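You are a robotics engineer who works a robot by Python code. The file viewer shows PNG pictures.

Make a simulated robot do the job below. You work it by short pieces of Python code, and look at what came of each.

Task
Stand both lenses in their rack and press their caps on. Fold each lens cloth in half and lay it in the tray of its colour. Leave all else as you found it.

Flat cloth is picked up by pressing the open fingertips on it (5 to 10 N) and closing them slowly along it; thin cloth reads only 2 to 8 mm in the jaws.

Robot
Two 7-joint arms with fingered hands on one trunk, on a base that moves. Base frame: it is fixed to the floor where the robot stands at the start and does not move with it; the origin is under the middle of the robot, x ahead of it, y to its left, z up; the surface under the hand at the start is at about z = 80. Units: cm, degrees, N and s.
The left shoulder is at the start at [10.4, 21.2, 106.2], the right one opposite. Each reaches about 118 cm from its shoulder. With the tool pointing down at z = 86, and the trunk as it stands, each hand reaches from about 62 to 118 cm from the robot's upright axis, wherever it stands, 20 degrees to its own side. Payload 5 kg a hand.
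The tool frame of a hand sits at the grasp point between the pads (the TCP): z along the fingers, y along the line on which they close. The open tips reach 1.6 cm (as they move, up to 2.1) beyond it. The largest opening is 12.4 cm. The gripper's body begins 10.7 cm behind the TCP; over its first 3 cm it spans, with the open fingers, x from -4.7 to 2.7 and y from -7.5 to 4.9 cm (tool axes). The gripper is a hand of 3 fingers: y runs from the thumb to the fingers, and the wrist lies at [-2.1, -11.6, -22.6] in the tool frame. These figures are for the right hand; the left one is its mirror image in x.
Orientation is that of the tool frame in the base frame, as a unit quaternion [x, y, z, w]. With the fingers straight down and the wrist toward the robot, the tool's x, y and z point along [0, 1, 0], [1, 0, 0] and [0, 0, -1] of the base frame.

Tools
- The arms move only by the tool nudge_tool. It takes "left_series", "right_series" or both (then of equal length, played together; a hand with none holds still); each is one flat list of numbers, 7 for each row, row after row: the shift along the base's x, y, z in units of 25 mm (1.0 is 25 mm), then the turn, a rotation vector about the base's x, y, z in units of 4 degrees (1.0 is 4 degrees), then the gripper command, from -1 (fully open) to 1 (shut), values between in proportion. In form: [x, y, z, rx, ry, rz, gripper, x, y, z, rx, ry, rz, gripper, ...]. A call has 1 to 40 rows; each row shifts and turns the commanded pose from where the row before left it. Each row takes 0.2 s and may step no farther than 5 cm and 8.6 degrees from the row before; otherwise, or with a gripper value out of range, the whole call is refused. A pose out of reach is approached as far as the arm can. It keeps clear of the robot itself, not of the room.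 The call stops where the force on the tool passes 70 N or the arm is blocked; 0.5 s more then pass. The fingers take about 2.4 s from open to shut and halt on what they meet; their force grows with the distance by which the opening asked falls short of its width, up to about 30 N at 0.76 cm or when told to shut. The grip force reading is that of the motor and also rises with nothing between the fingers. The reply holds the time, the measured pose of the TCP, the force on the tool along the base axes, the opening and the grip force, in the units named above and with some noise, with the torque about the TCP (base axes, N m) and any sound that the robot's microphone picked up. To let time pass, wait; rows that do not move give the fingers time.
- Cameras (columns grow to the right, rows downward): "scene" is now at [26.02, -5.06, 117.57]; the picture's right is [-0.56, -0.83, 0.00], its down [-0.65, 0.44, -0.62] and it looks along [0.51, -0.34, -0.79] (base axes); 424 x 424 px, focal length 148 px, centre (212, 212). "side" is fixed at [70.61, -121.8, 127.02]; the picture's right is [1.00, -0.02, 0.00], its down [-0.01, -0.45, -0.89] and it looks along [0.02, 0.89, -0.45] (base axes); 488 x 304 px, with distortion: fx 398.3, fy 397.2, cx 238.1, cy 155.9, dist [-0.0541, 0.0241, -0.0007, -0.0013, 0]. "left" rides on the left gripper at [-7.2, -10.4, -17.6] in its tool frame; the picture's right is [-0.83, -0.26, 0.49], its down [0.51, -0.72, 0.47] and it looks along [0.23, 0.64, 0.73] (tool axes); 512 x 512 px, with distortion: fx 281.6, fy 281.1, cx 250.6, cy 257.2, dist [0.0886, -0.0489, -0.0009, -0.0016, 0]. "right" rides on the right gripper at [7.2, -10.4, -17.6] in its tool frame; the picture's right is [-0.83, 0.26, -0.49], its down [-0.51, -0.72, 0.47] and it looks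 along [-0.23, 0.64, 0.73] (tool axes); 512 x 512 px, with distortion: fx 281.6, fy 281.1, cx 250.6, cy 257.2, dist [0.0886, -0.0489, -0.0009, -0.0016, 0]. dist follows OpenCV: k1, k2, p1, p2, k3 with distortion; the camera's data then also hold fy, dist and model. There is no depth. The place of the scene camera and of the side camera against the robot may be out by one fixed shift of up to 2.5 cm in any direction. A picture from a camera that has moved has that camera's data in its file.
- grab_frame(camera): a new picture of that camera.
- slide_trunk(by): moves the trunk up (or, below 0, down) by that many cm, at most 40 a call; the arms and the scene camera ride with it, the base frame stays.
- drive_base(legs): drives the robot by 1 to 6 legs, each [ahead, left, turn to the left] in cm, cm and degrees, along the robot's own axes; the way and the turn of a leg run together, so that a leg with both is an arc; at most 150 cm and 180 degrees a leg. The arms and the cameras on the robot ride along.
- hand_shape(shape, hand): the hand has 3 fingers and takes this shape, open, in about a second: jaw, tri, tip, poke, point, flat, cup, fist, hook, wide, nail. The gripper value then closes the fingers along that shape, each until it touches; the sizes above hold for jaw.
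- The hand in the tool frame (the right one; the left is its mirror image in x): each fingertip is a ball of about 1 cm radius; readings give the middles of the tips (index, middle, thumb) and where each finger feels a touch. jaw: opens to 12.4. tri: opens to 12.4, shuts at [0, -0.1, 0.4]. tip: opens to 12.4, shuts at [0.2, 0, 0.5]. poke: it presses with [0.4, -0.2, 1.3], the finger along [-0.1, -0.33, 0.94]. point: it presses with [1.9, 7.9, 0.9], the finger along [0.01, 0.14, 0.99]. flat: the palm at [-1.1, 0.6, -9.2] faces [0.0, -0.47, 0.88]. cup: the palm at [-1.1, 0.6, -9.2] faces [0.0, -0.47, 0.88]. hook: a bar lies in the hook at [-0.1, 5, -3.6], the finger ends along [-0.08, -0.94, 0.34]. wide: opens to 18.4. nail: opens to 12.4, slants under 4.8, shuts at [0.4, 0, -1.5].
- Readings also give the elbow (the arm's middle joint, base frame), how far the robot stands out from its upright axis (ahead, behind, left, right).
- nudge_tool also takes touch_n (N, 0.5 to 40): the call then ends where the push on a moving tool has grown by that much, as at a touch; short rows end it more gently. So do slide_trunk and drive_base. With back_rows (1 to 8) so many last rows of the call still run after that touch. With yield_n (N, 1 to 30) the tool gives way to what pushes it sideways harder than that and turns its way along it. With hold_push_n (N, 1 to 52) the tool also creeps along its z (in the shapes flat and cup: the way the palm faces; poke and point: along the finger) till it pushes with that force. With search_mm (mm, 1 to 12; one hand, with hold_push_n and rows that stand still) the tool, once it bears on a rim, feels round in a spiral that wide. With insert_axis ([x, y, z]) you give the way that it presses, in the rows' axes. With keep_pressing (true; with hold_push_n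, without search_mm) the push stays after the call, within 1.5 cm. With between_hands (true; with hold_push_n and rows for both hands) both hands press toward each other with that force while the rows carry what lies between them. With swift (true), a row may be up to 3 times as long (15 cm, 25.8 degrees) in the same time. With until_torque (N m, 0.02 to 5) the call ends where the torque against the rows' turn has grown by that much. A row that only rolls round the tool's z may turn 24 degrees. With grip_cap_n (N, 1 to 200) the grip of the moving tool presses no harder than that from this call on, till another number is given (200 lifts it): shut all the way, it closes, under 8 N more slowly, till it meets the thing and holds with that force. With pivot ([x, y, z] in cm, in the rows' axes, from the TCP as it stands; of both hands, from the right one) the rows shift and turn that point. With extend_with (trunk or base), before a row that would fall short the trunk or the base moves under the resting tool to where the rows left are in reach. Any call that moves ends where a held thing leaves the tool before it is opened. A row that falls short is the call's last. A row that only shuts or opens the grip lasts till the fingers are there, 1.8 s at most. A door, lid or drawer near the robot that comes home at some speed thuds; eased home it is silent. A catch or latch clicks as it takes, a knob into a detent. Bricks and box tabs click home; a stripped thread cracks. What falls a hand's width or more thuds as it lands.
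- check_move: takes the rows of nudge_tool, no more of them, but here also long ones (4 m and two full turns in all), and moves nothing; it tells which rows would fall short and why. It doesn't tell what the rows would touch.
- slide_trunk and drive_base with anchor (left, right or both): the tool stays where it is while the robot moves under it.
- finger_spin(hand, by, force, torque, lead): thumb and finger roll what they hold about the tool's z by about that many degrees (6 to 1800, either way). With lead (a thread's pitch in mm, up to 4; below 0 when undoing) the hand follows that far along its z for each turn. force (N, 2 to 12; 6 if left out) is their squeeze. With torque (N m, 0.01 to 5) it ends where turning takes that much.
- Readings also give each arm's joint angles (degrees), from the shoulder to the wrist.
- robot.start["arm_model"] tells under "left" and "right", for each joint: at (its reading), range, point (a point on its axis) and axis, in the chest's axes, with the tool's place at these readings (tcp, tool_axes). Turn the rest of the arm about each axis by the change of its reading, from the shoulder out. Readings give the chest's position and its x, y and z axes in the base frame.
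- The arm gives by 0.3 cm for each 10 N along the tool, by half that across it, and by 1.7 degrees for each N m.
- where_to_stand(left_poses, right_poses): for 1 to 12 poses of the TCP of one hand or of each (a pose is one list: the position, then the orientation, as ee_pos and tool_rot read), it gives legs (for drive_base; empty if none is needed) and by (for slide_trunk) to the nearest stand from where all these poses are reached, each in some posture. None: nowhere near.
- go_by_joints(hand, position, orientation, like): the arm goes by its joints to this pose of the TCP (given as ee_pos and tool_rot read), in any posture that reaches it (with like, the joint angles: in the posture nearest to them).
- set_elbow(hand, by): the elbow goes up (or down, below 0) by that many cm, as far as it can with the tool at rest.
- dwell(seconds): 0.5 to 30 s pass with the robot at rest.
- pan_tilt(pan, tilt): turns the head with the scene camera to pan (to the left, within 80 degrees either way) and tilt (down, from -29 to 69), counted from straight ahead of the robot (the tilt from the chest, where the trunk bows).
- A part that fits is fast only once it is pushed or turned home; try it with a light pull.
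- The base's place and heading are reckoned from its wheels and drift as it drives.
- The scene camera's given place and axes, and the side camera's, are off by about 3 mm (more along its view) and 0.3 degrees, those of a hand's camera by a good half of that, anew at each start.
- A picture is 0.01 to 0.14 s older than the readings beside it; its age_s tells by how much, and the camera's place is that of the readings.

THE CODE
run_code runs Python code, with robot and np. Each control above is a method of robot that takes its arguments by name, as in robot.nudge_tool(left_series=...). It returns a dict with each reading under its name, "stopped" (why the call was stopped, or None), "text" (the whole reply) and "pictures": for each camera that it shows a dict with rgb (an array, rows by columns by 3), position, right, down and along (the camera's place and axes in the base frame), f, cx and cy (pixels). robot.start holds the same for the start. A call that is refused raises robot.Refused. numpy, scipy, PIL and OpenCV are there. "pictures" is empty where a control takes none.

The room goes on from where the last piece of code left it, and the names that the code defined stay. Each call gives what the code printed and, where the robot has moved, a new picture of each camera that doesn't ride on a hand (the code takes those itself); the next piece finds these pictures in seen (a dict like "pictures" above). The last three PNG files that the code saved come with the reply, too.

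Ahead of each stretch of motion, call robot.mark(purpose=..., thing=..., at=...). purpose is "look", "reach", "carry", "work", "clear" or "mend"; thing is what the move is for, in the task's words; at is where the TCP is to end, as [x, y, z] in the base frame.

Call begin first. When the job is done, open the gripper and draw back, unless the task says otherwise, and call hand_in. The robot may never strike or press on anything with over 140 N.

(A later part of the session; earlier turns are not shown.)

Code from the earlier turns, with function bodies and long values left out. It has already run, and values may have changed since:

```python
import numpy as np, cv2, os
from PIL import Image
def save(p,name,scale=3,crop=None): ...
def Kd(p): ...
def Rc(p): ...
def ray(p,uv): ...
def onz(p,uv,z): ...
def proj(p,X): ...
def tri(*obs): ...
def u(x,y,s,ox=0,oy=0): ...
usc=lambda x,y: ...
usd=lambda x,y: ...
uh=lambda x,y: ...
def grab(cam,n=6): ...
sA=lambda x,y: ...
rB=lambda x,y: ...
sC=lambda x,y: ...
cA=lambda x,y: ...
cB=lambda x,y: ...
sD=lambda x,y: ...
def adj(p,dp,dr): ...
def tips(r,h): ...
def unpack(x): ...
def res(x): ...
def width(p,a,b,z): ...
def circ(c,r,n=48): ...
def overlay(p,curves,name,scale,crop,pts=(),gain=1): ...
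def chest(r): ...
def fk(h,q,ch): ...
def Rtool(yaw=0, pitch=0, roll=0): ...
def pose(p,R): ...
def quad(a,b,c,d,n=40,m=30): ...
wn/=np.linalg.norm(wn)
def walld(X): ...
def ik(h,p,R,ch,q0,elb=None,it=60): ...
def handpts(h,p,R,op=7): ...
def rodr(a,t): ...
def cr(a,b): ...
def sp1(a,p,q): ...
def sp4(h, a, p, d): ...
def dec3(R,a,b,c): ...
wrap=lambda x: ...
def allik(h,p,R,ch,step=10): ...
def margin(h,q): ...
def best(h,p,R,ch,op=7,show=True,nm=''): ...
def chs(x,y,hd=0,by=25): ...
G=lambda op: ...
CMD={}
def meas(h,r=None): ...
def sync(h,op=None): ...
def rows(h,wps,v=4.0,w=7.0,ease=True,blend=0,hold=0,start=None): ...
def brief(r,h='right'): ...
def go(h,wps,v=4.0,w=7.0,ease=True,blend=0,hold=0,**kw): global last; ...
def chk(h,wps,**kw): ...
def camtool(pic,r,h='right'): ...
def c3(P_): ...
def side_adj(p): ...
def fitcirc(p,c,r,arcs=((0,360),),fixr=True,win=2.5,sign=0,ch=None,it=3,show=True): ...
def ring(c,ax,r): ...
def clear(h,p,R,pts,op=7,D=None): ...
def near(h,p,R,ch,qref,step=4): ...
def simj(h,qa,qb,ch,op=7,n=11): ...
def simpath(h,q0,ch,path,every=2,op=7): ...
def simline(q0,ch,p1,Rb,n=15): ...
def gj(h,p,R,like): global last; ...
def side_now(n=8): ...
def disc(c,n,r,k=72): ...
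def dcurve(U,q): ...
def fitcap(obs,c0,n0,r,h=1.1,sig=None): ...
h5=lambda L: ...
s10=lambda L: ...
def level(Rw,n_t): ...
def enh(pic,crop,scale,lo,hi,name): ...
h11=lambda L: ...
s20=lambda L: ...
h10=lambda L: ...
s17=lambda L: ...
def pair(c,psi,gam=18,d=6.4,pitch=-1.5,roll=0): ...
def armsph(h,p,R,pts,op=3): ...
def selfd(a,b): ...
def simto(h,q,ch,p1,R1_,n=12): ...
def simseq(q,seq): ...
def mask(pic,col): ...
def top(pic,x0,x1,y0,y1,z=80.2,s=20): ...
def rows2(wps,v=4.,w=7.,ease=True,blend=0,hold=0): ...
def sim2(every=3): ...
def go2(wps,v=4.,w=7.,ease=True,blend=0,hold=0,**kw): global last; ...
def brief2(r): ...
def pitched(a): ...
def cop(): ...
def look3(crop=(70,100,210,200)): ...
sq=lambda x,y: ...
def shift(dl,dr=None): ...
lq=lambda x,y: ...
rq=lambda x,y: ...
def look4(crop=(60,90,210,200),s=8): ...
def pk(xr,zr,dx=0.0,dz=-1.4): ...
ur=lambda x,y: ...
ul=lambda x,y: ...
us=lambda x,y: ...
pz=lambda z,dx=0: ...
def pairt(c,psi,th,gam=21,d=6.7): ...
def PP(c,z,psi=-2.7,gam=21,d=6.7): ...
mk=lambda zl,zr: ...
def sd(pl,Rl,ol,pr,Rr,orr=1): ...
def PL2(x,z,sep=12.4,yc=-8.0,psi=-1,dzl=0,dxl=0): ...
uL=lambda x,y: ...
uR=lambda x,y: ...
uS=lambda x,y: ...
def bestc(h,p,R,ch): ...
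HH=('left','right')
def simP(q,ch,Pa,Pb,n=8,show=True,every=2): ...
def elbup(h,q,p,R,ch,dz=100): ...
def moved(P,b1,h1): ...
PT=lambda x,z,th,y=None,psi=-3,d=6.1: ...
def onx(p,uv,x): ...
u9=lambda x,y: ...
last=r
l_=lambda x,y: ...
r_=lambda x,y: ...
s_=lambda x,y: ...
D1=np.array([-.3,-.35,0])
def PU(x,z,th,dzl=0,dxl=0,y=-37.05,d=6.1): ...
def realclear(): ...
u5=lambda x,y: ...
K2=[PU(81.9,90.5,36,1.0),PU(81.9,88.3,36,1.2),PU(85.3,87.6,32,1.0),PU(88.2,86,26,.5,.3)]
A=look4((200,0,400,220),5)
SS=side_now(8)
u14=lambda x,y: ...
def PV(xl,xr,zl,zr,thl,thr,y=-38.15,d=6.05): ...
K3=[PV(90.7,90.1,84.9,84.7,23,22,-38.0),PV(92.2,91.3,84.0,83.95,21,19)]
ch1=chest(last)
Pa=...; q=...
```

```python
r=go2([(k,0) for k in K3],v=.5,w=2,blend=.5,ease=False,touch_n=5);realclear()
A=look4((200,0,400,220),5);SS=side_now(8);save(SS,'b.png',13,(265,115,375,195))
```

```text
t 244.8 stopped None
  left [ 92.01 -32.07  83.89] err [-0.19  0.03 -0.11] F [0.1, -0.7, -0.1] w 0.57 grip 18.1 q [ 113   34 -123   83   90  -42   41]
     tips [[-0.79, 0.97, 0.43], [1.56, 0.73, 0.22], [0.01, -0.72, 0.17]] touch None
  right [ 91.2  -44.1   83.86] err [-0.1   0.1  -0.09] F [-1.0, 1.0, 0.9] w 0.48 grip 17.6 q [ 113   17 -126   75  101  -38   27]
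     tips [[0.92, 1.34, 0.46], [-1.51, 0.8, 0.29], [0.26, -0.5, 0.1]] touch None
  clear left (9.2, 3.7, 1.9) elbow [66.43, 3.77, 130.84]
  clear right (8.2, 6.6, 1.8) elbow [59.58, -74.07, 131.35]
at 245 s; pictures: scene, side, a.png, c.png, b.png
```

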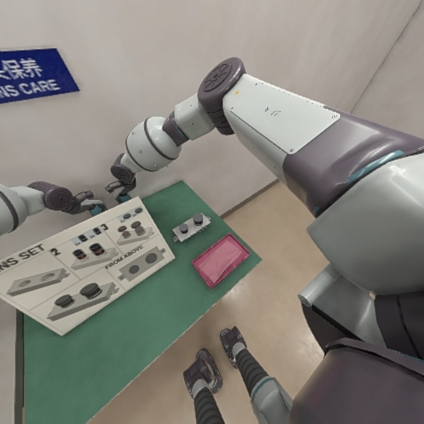

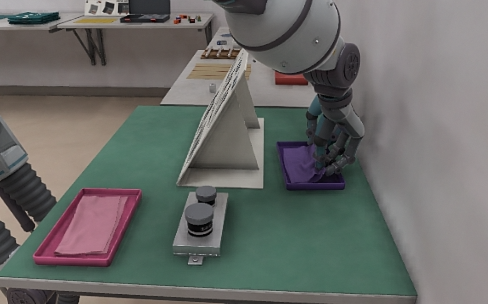

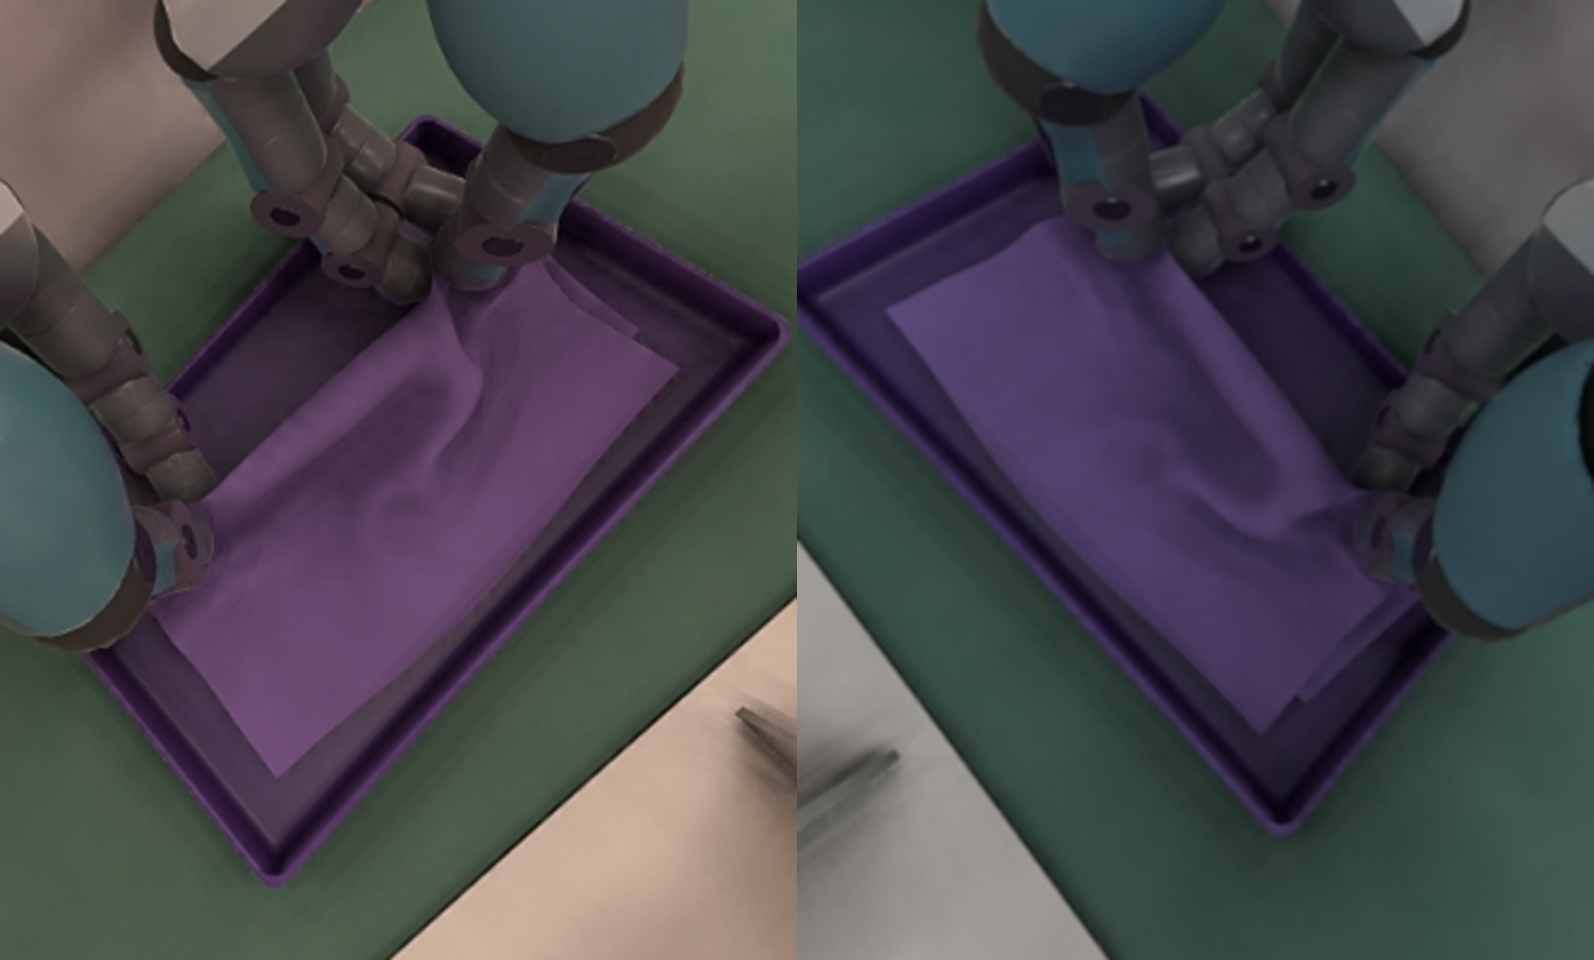

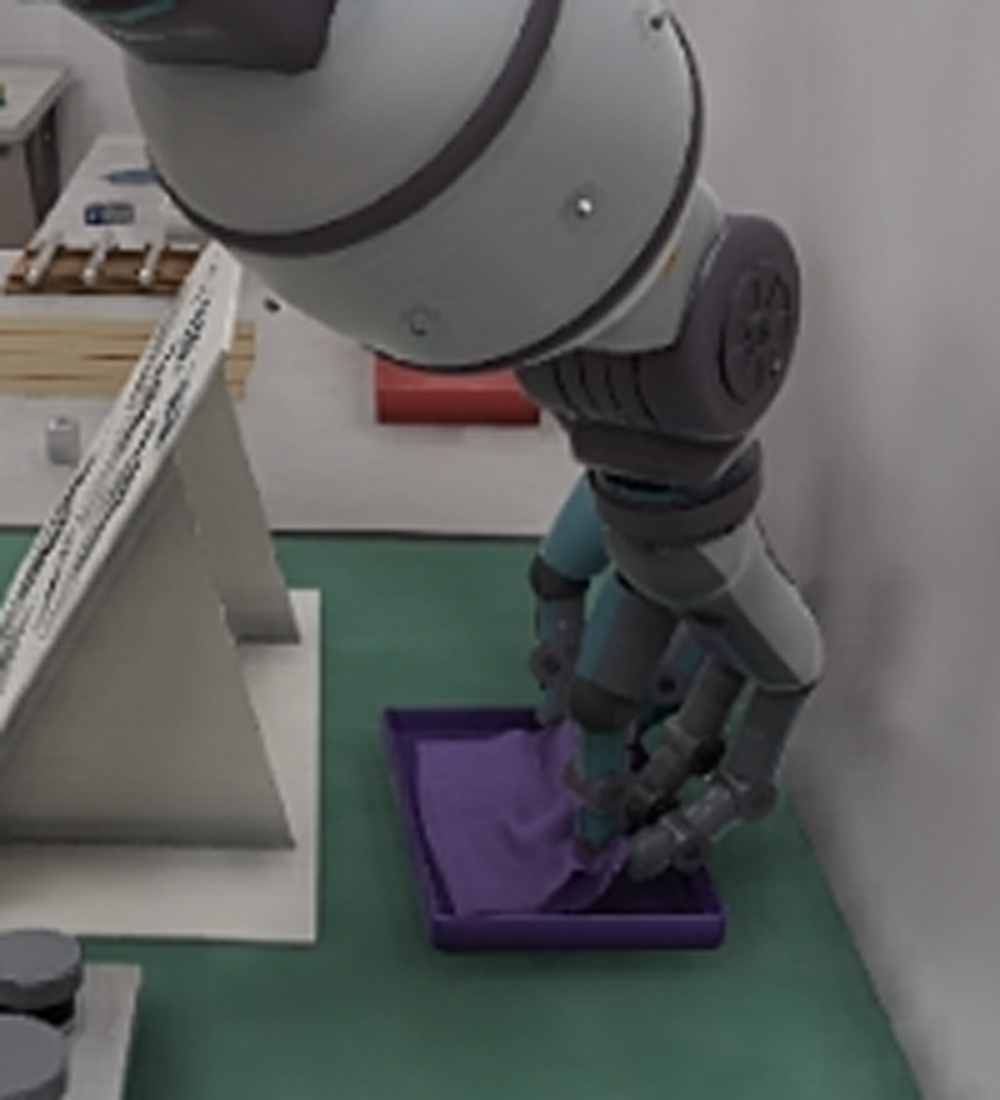

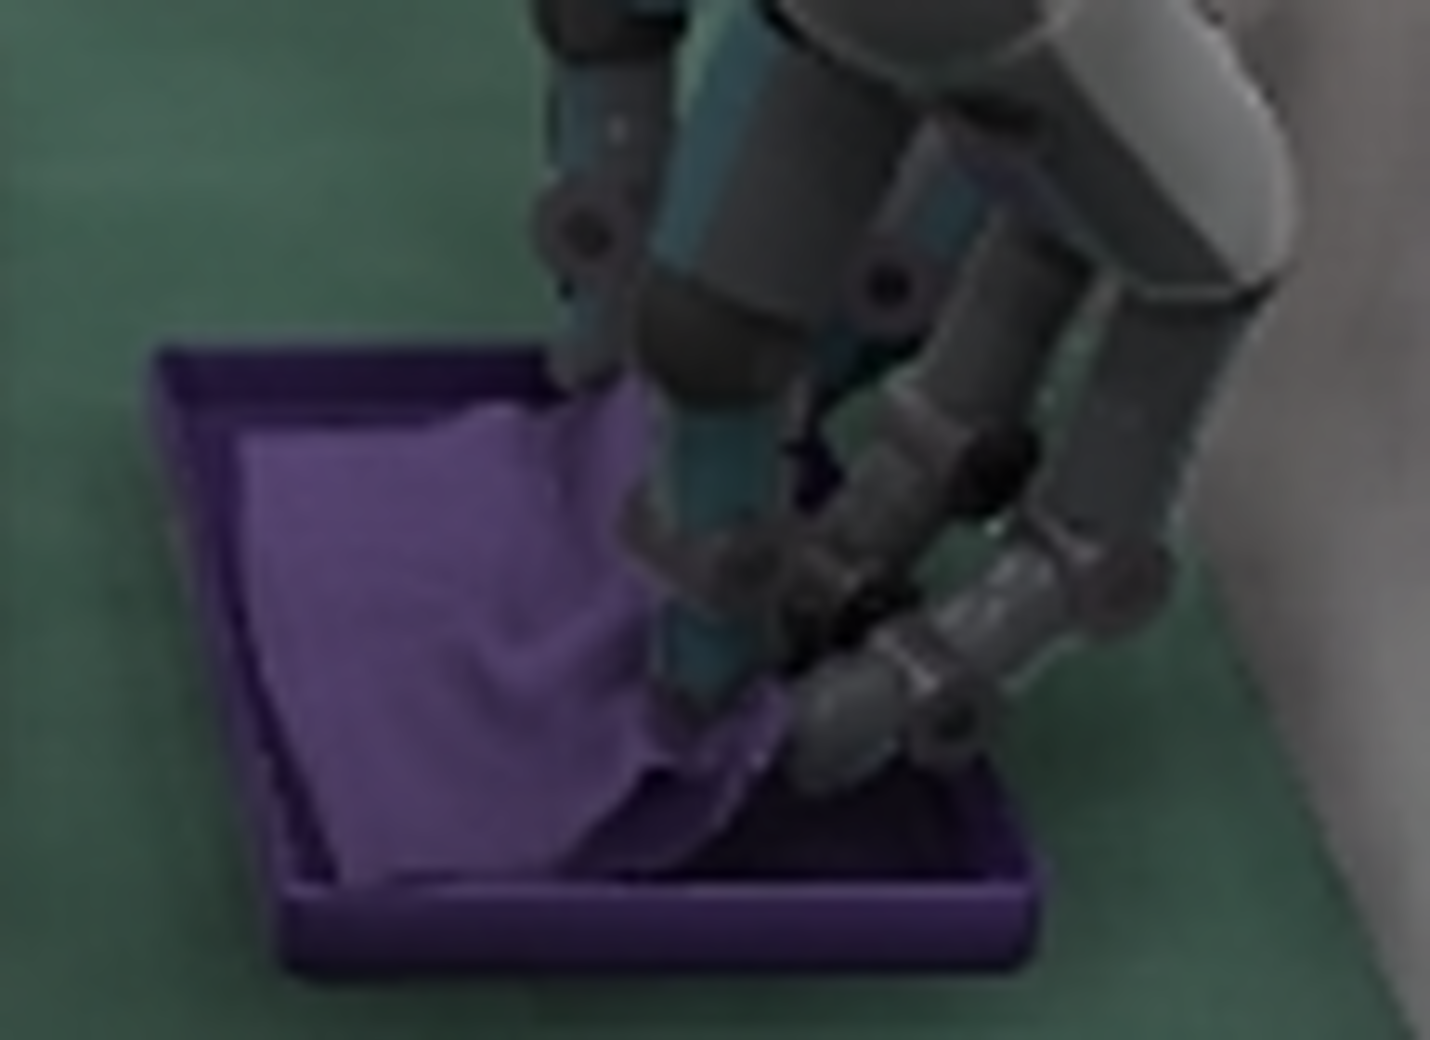

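```python
robot.mark(purpose='clear',thing='purple lens cloth',at=[91.7,-38.1,89])
for h in CMD: CMD[h][2]=2.6
a=shift(np.array([0,0,.3]));b=shift(np.array([.1,0,1.3]));c=shift(np.array([.1,0,3]));d=shift(np.array([-.3,0,5]))
r=go2([(a,2.6),(b,4),(c,4.5),(d,4.5)],v=[.15,.4,.9,1.2],ease=False);realclear()
A=look4((200,0,400,220),5);SS=side_now(8);save(SS,'b.png',13,(265,115,375,195))
```

```text
t 247.8 stopped None
  left [ 92.07 -32.04  88.98] err [ 0.17  0.06 -0.02] F [0.0, 0.1, -0.6] w 4.5 grip 0.1 q [ 117   36 -122   86   92  -45   41]
     tips [[-0.92, 3.23, 0.5], [1.67, 3.19, 0.48], [0.07, -3.27, 0.42]] touch None
  right [ 91.15 -44.02  88.84] err [ 0.15  0.18 -0.11] F [0.3, 0.1, 0.2] w 4.35 grip 0.1 q [ 117   18 -125   78  102  -40   28]
     tips [[0.93, 3.27, 0.49], [-1.63, 3.22, 0.48], [-0.07, -3.3, 0.43]] touch None
  clear left (9.7, 7.4, 1.8) elbow [65.86, 4.74, 133.54]
  clear right (8.4, 9.5, 1.8) elbow [58.88, -74.93, 134.41]
at 248 s; pictures: scene, side, a.png, c.png, b.png
```

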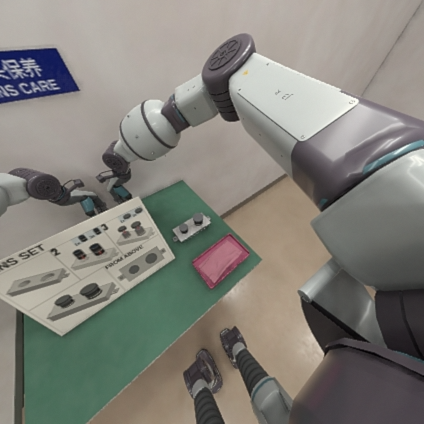

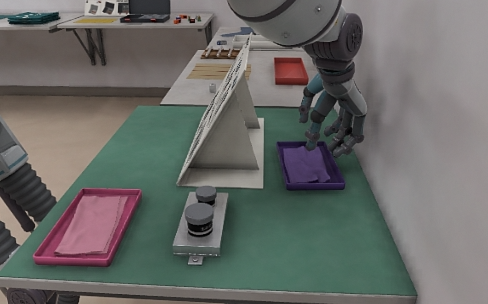

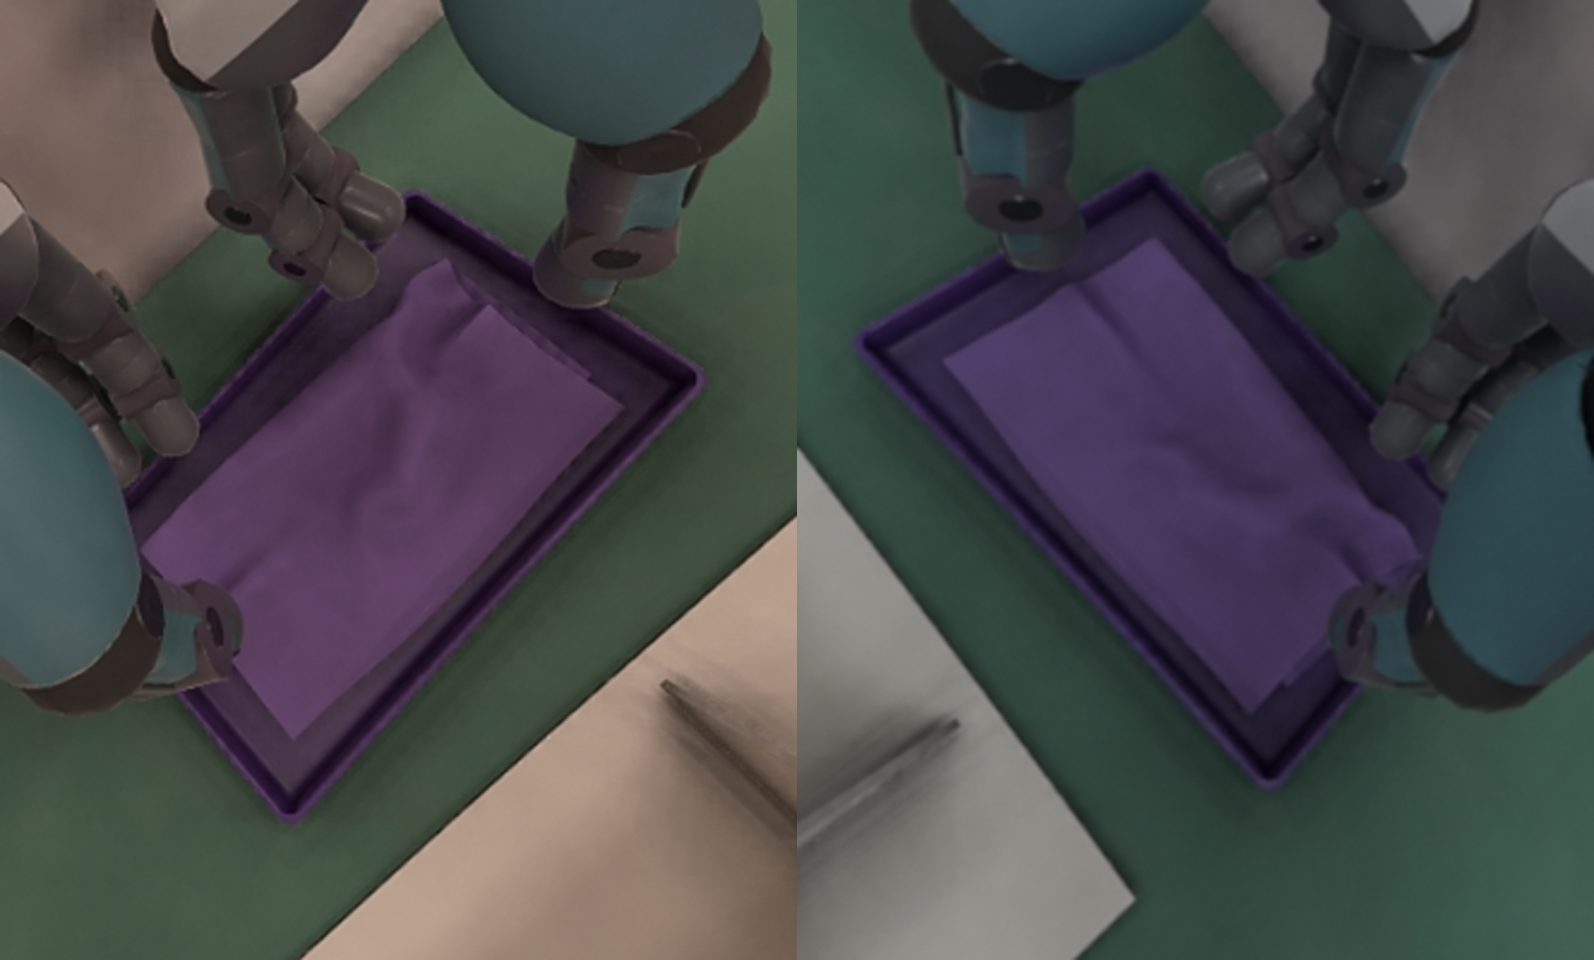

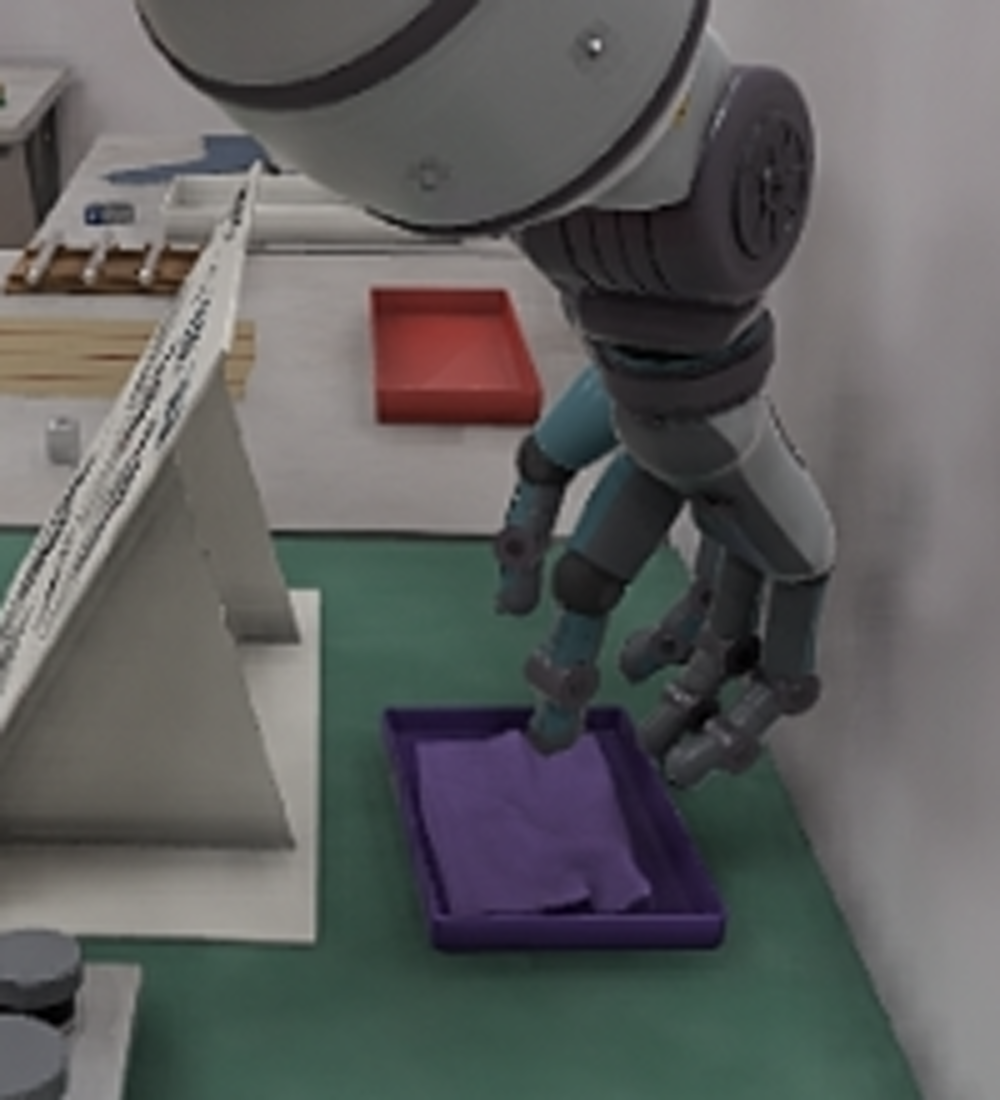

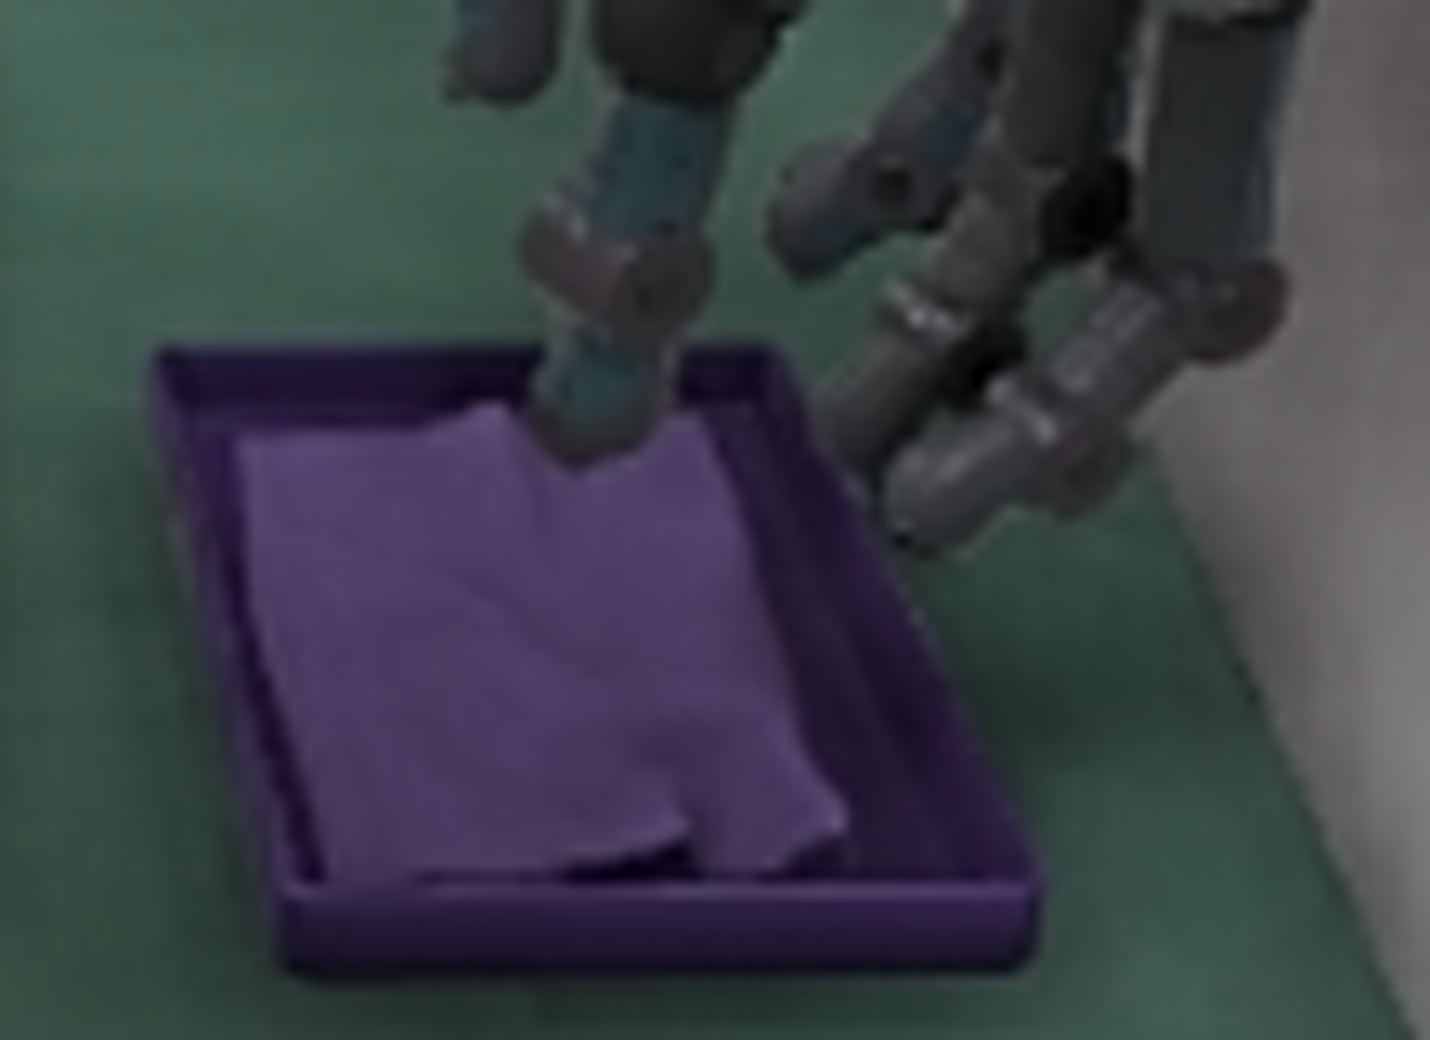

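```python
u13=lambda x,y:u(x,y,13,265,115)
print('pleat R',tri((A['left'],uL(490,305)),(SS,u13(690,825))))
print('crest R',tri((A['left'],uL(447,259)),(SS,u13(848,822))))
print('crest L',tri((A['left'],uL(141,551)),(A['right'],uR(1155,237)),(SS,u13(700,413))))
print('bump L',tri((A['right'],uR(1078,283)),(SS,u13(500,403))))
print('top L',tri((A['left'],uL(294,739)),(A['right'],uR(943,361)),(SS,u13(238,437))))
print('top R',onz(A['left'],uL(624,406),80.8),onz(A['right'],uR(1251,714),80.8),'bot R',onz(A['left'],uL(591,375),80.55),onz(A['right'],uR(1287,686),80.55))
B={c:grab(c,5) for c in HH}
f=lambda im:np.clip(im.astype(float)*1.7,0,255).astype(np.uint8)
Image.fromarray(f(np.vstack([top(B['left'],81,98,-51,-24,80.8,36),top(B['right'],81,98,-51,-24,80.8,36)]))).save('a.png')
```

```text
pleat R (array([ 90.14, -46.35,  82.01]), array([0.03, 0.03]))
crest R (array([ 92.63, -46.84,  82.31]), array([0.11, 0.11]))
crest L (array([ 93.73, -29.47,  81.73]), array([0.07, 0.08, 0.01]))
bump L (array([ 89.88, -29.37,  81.93]), array([0.16, 0.16]))
top L (array([ 84.71, -28.76,  80.9 ]), array([0.12, 0.04, 0.09]))
top R [ 84.21 -46.43  80.8 ] [ 84.14 -46.23  80.8 ] bot R [ 85.73 -46.82  80.55] [ 85.67 -46.57  80.55]
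at 248 s; pictures: a.png
```

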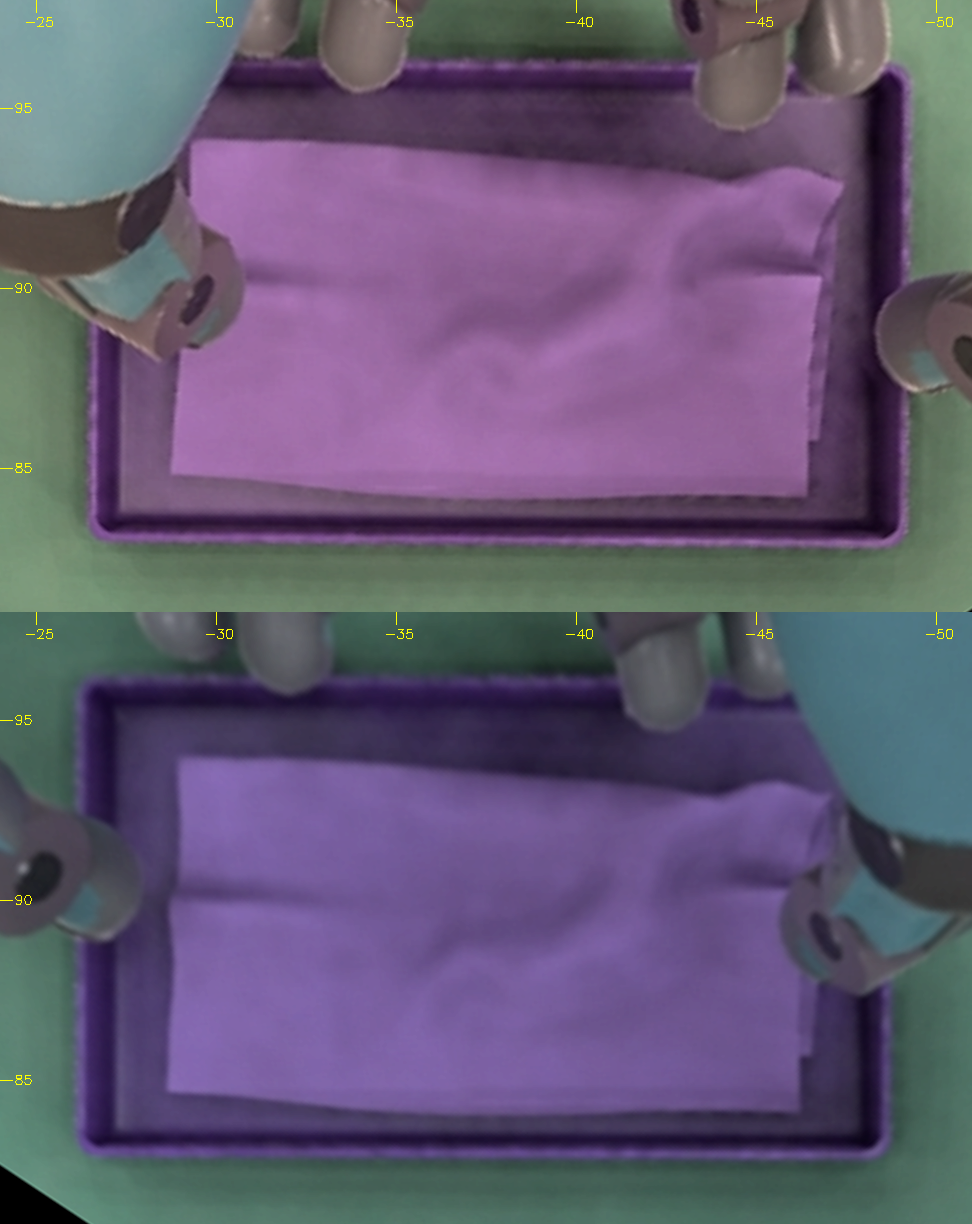

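```python
robot.mark(purpose='work',thing='purple lens cloth (press the fold flat)',at=[88.6,-45.4,83.5])
Rr=CMD['right'][1];q=np.array(last['right_joint angles'],float)
for p in([88.5,-45.4,85.5],[88.5,-45.4,83.3]):
    q,e,pts=ik('right',np.array(p),Rr,chest(last),q);print(clear('right',np.array(p),Rr,pts,4.5),np.array(p)+Rr@[-1.63,3.22,.48],np.array(p)+Rr@[.93,3.27,.49])
r=go('right',[([88.5,-45.4,85.3],None,4.5)],v=1.5)
r=go('right',[([88.5,-45.4,83.9],None,4.5),([88.5,-45.4,83.15],None,4.5)],v=[.5,.2],ease=False,touch_n=3)
realclear()
A=look4((200,0,400,220),5);SS=side_now(8);save(SS,'b.png',13,(265,115,375,195))
```

```text
(5.4, 7.4, 4.4) [ 91.73 -45.77  83.86] [ 90.9  -43.36  84.14]
(5.8, 6.2, 4.4) [ 91.73 -45.77  81.66] [ 90.9  -43.36  81.94]
t 249.3 stopped None | pos [ 88.49 -45.21  85.16] err [-0.01  0.19 -0.14] roterr [ 0.07  0.01 -0.12] F [1.0, -0.3, 0.0] w 4.35 grip 0.1
   q [114.6, 20.9, -124.3, 81.9, 95.1, -38.6, 32.2] elbow [58.25, -76.95, 132.5] tips [[0.93, 3.27, 0.49], [-1.63, 3.22, 0.48], [-0.07, -3.3, 0.43]] chest [16.84, -34.38, 131.62]
   > right joints allow a turn about the tool's z of: [50.0, -100.0]
t 251.2 stopped None | pos [ 88.52 -45.4   83.13] err [ 0.02  0.   -0.02] roterr [ 0.1  -0.15 -0.12] F [1.6, 0.2, 2.3] w 4.38 grip 0.0
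   q [112.7, 20.5, -124.3, 80.3, 94.1, -37.8, 31.9] elbow [58.14, -76.53, 130.88] tips [[0.93, 3.27, 0.49], [-1.52, 3.11, 0.42], [-0.07, -3.3, 0.43]] chest [16.81, -34.39, 131.63]
   > right joints allow a turn about the tool's z of: [60.0, -90.0]
  clear left (9.6, 7.4, 1.9) elbow [65.86, 4.74, 133.54]
  clear right (5.9, 6.1, 4.3) elbow [58.14, -76.53, 130.88]
at 251 s; pictures: scene, side, a.png, c.png, b.png
```

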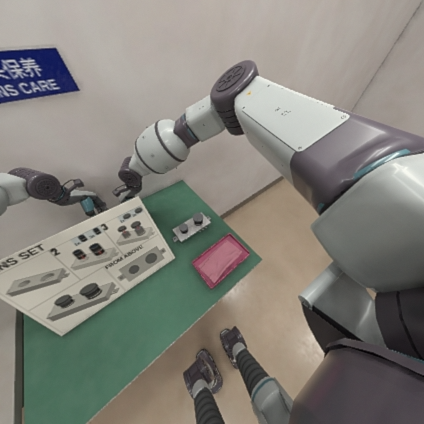

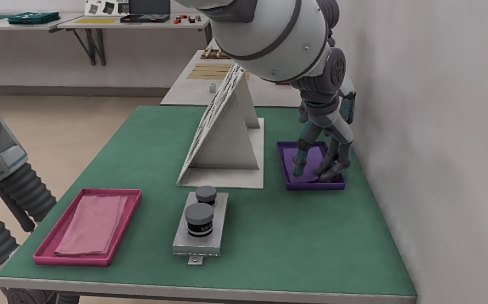

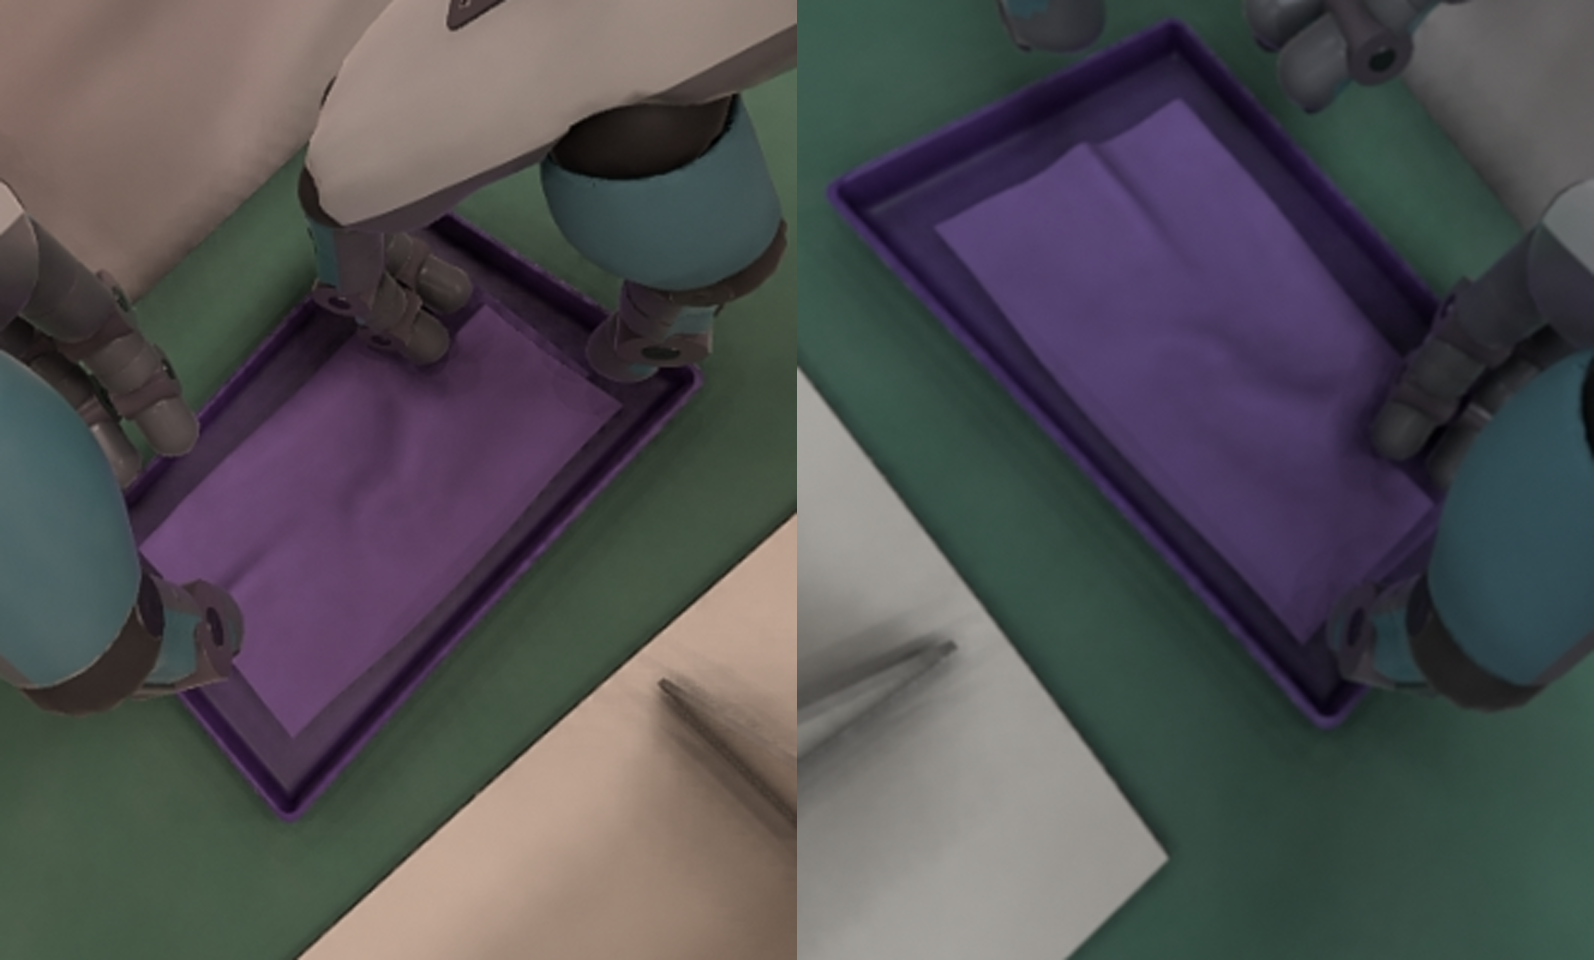

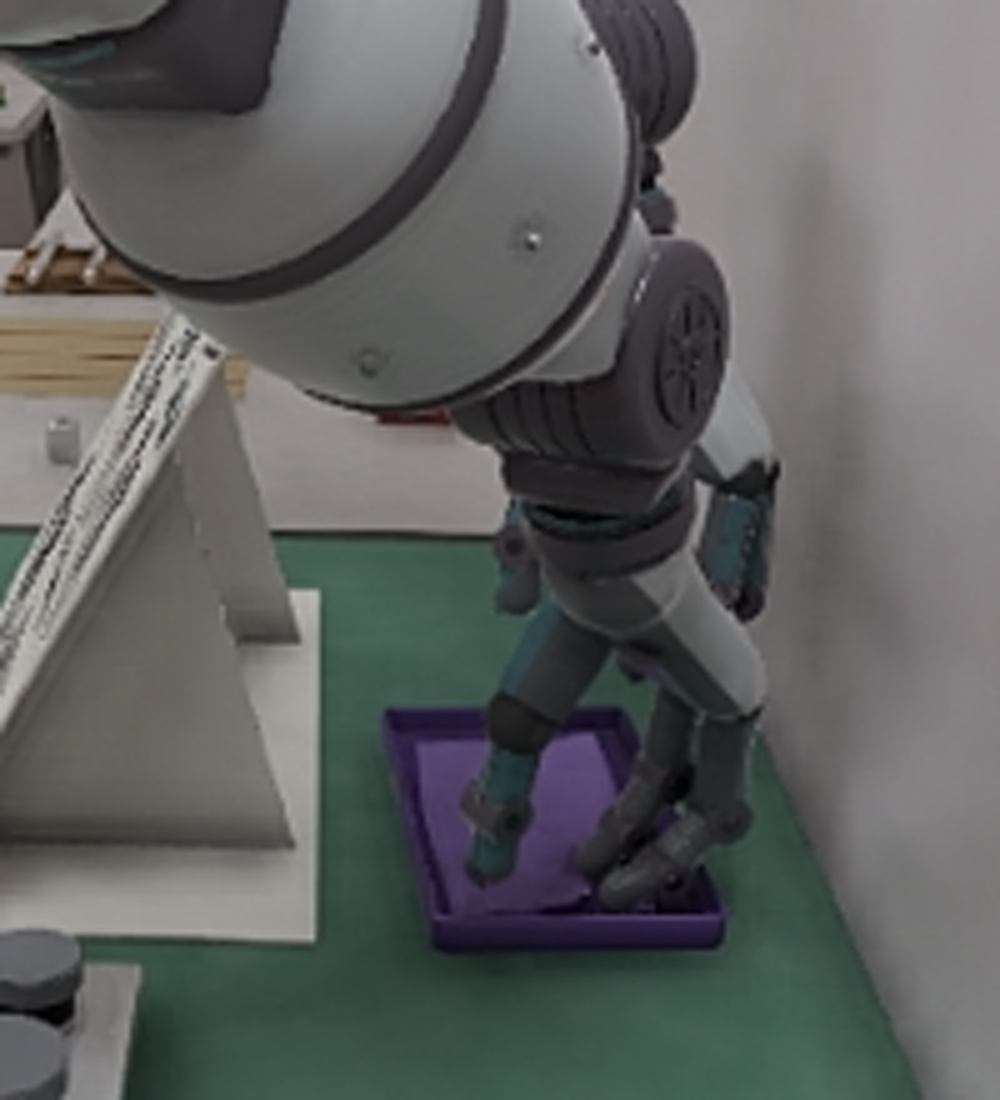

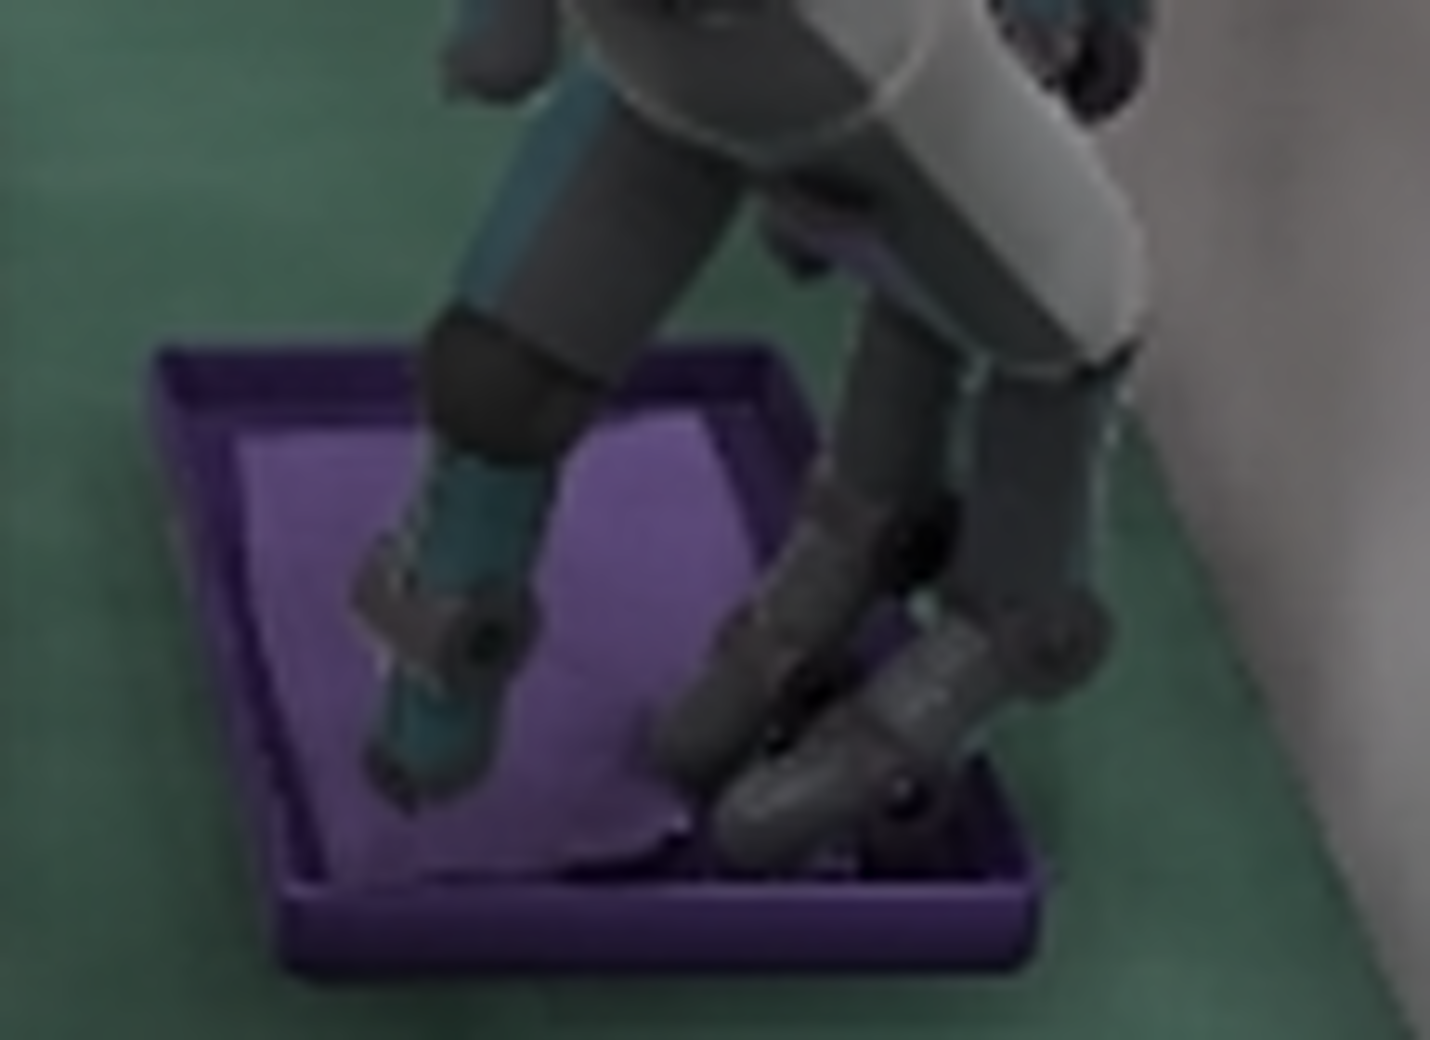

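```python
robot.mark(purpose='clear',thing='purple lens cloth',at=[83,-38,116])
Ka={'left':(np.array([91,-31.8,91]),CMD['left'][1]),'right':(np.array([88.5,-45.4,88]),CMD['right'][1])}
Kb=pairt((86.5,-38.5,104),0,21,21,8);Kc=pairt((83,-38.5,116),0,18,21,9)
s,c=rows2([(Ka,4.5),(Kb,9),(Kc,12.4)],v=[1.8,3,3],blend=1);sim2(2)
q={h:np.array(last[h+'_joint angles'],float) for h in HH};m=[]
for i in range(len(rows2.path['left'])):
    for h in HH:
        p,R,o=rows2.path[h][i];q[h],e,pts=ik(h,p,R,chest(last),q[h]);m.append(clear(h,p,R,pts,o))
m=np.array(m).min(0);print(m)
if m[0]>3 and m[1]>3 and m[2]>1.4:
    r=go2([(Ka,4.5),(Kb,9),(Kc,12.4)],v=[1.8,3,3],blend=1,hold=1);realclear()
    B={c:grab(c,5) for c in HH};SS=side_now(8)
    Image.fromarray(f(np.vstack([top(B['left'],81,98,-51,-24,80.8,30),top(B['right'],81,98,-51,-24,80.8,30)]))).save('a.png')
    save(SS,'b.png',4,(15,100,375,290));save(SS,'c.png',13,(265,130,360,200))
```

```text
l [ 91.8 -32.1  89.3] [ 117   36 -122   87   91  -45   42] e0.0 (9.4, 7.4) r [ 88.5 -45.4  83.8] [ 113   21 -124   81   95  -38   32] e0.0 (5.7, 6.4) self 6.3
 l [ 91.2 -31.9  90.6] [ 118   37 -122   89   91  -46   43] e0.0 (9.3, 8.2) r [ 88.5 -45.4  86.9] [ 115   22 -123   83   96  -40   32] e0.0 (5.5, 8.1) self 5.5
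 l [ 90.  -31.5  93.9] [ 121   39 -122   92   91  -48   44] e0.0 (10.0, 10.4) r [ 88.1 -45.6  91.6] [ 119   23 -122   85   98  -43   31] e0.0 (7.0, 10.8) self 5.2
 l [ 88.4 -31.1  98.4] [ 125   41 -121   97   92  -51   45] e0.0 (9.1, 13.6) r [ 87.4 -46.   97.1] [ 123   25 -121   88  101  -47   31] e0.0 (9.7, 14.4) self 5.5
 l [ 86.9 -30.6 102.9] [ 129   43 -120  100   94  -54   46] e0.0 (6.0, 17.2) r [ 86.6 -46.4 102.6] [ 127   27 -119   90  104  -51   30] e0.0 (7.3, 18.8) self 6.2
 l [ 85.3 -30.2 108. ] [ 133   45 -119  104   95  -57   47] e0.0 (4.4, 21.3) r [ 85.3 -46.8 108. ] [ 131   29 -118   93  105  -53   31] e0.0 (5.9, 23.0) self 7.0
 l [ 83.8 -29.7 113.3] [ 138   47 -118  107   97  -60   47] e0.0 (7.8, 25.9) r [ 83.8 -47.3 113.3] [ 135   31 -116   96  106  -56   32] e0.0 (8.6, 27.4) self 7.5
 l [ 83.  -29.5 116. ] [ 140   48 -117  108   98  -62   48] e0.0 (10.2, 28.1) r [ 83.  -47.5 116. ] [ 137   32 -116   98  107  -57   32] e0.0 (10.8, 29.7) self 7.7
[4.4 6.4 2.1]
t 255.0 stopped None
  left [ 82.77 -29.65 116.06] err [-0.23 -0.15  0.06] F [-0.1, 0.3, -1.0] w 11.69 grip 0.0 q [ 141   48 -118  108   98  -62   48]
     tips [[-0.75, 6.83, 0.49], [1.47, 7.03, 0.46], [0.03, -7.2, 0.19]] touch None
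  right [ 82.95 -47.31 115.95] err [-0.05  0.19 -0.05] F [-0.4, 0.3, -1.1] w 11.67 grip 0.0 q [ 138   32 -116   98  108  -57   32]
     tips [[0.89, 7.12, 0.48], [-1.6, 7.21, 0.5], [0.01, -7.25, 0.14]] touch None
  clear left (10.2, 28.2, 11.6) elbow [57.29, 13.74, 147.3]
  clear right (11.1, 29.8, 9.9) elbow [49.43, -84.03, 148.88]
at 256 s; pictures: scene, side, a.png, b.png, c.png
```

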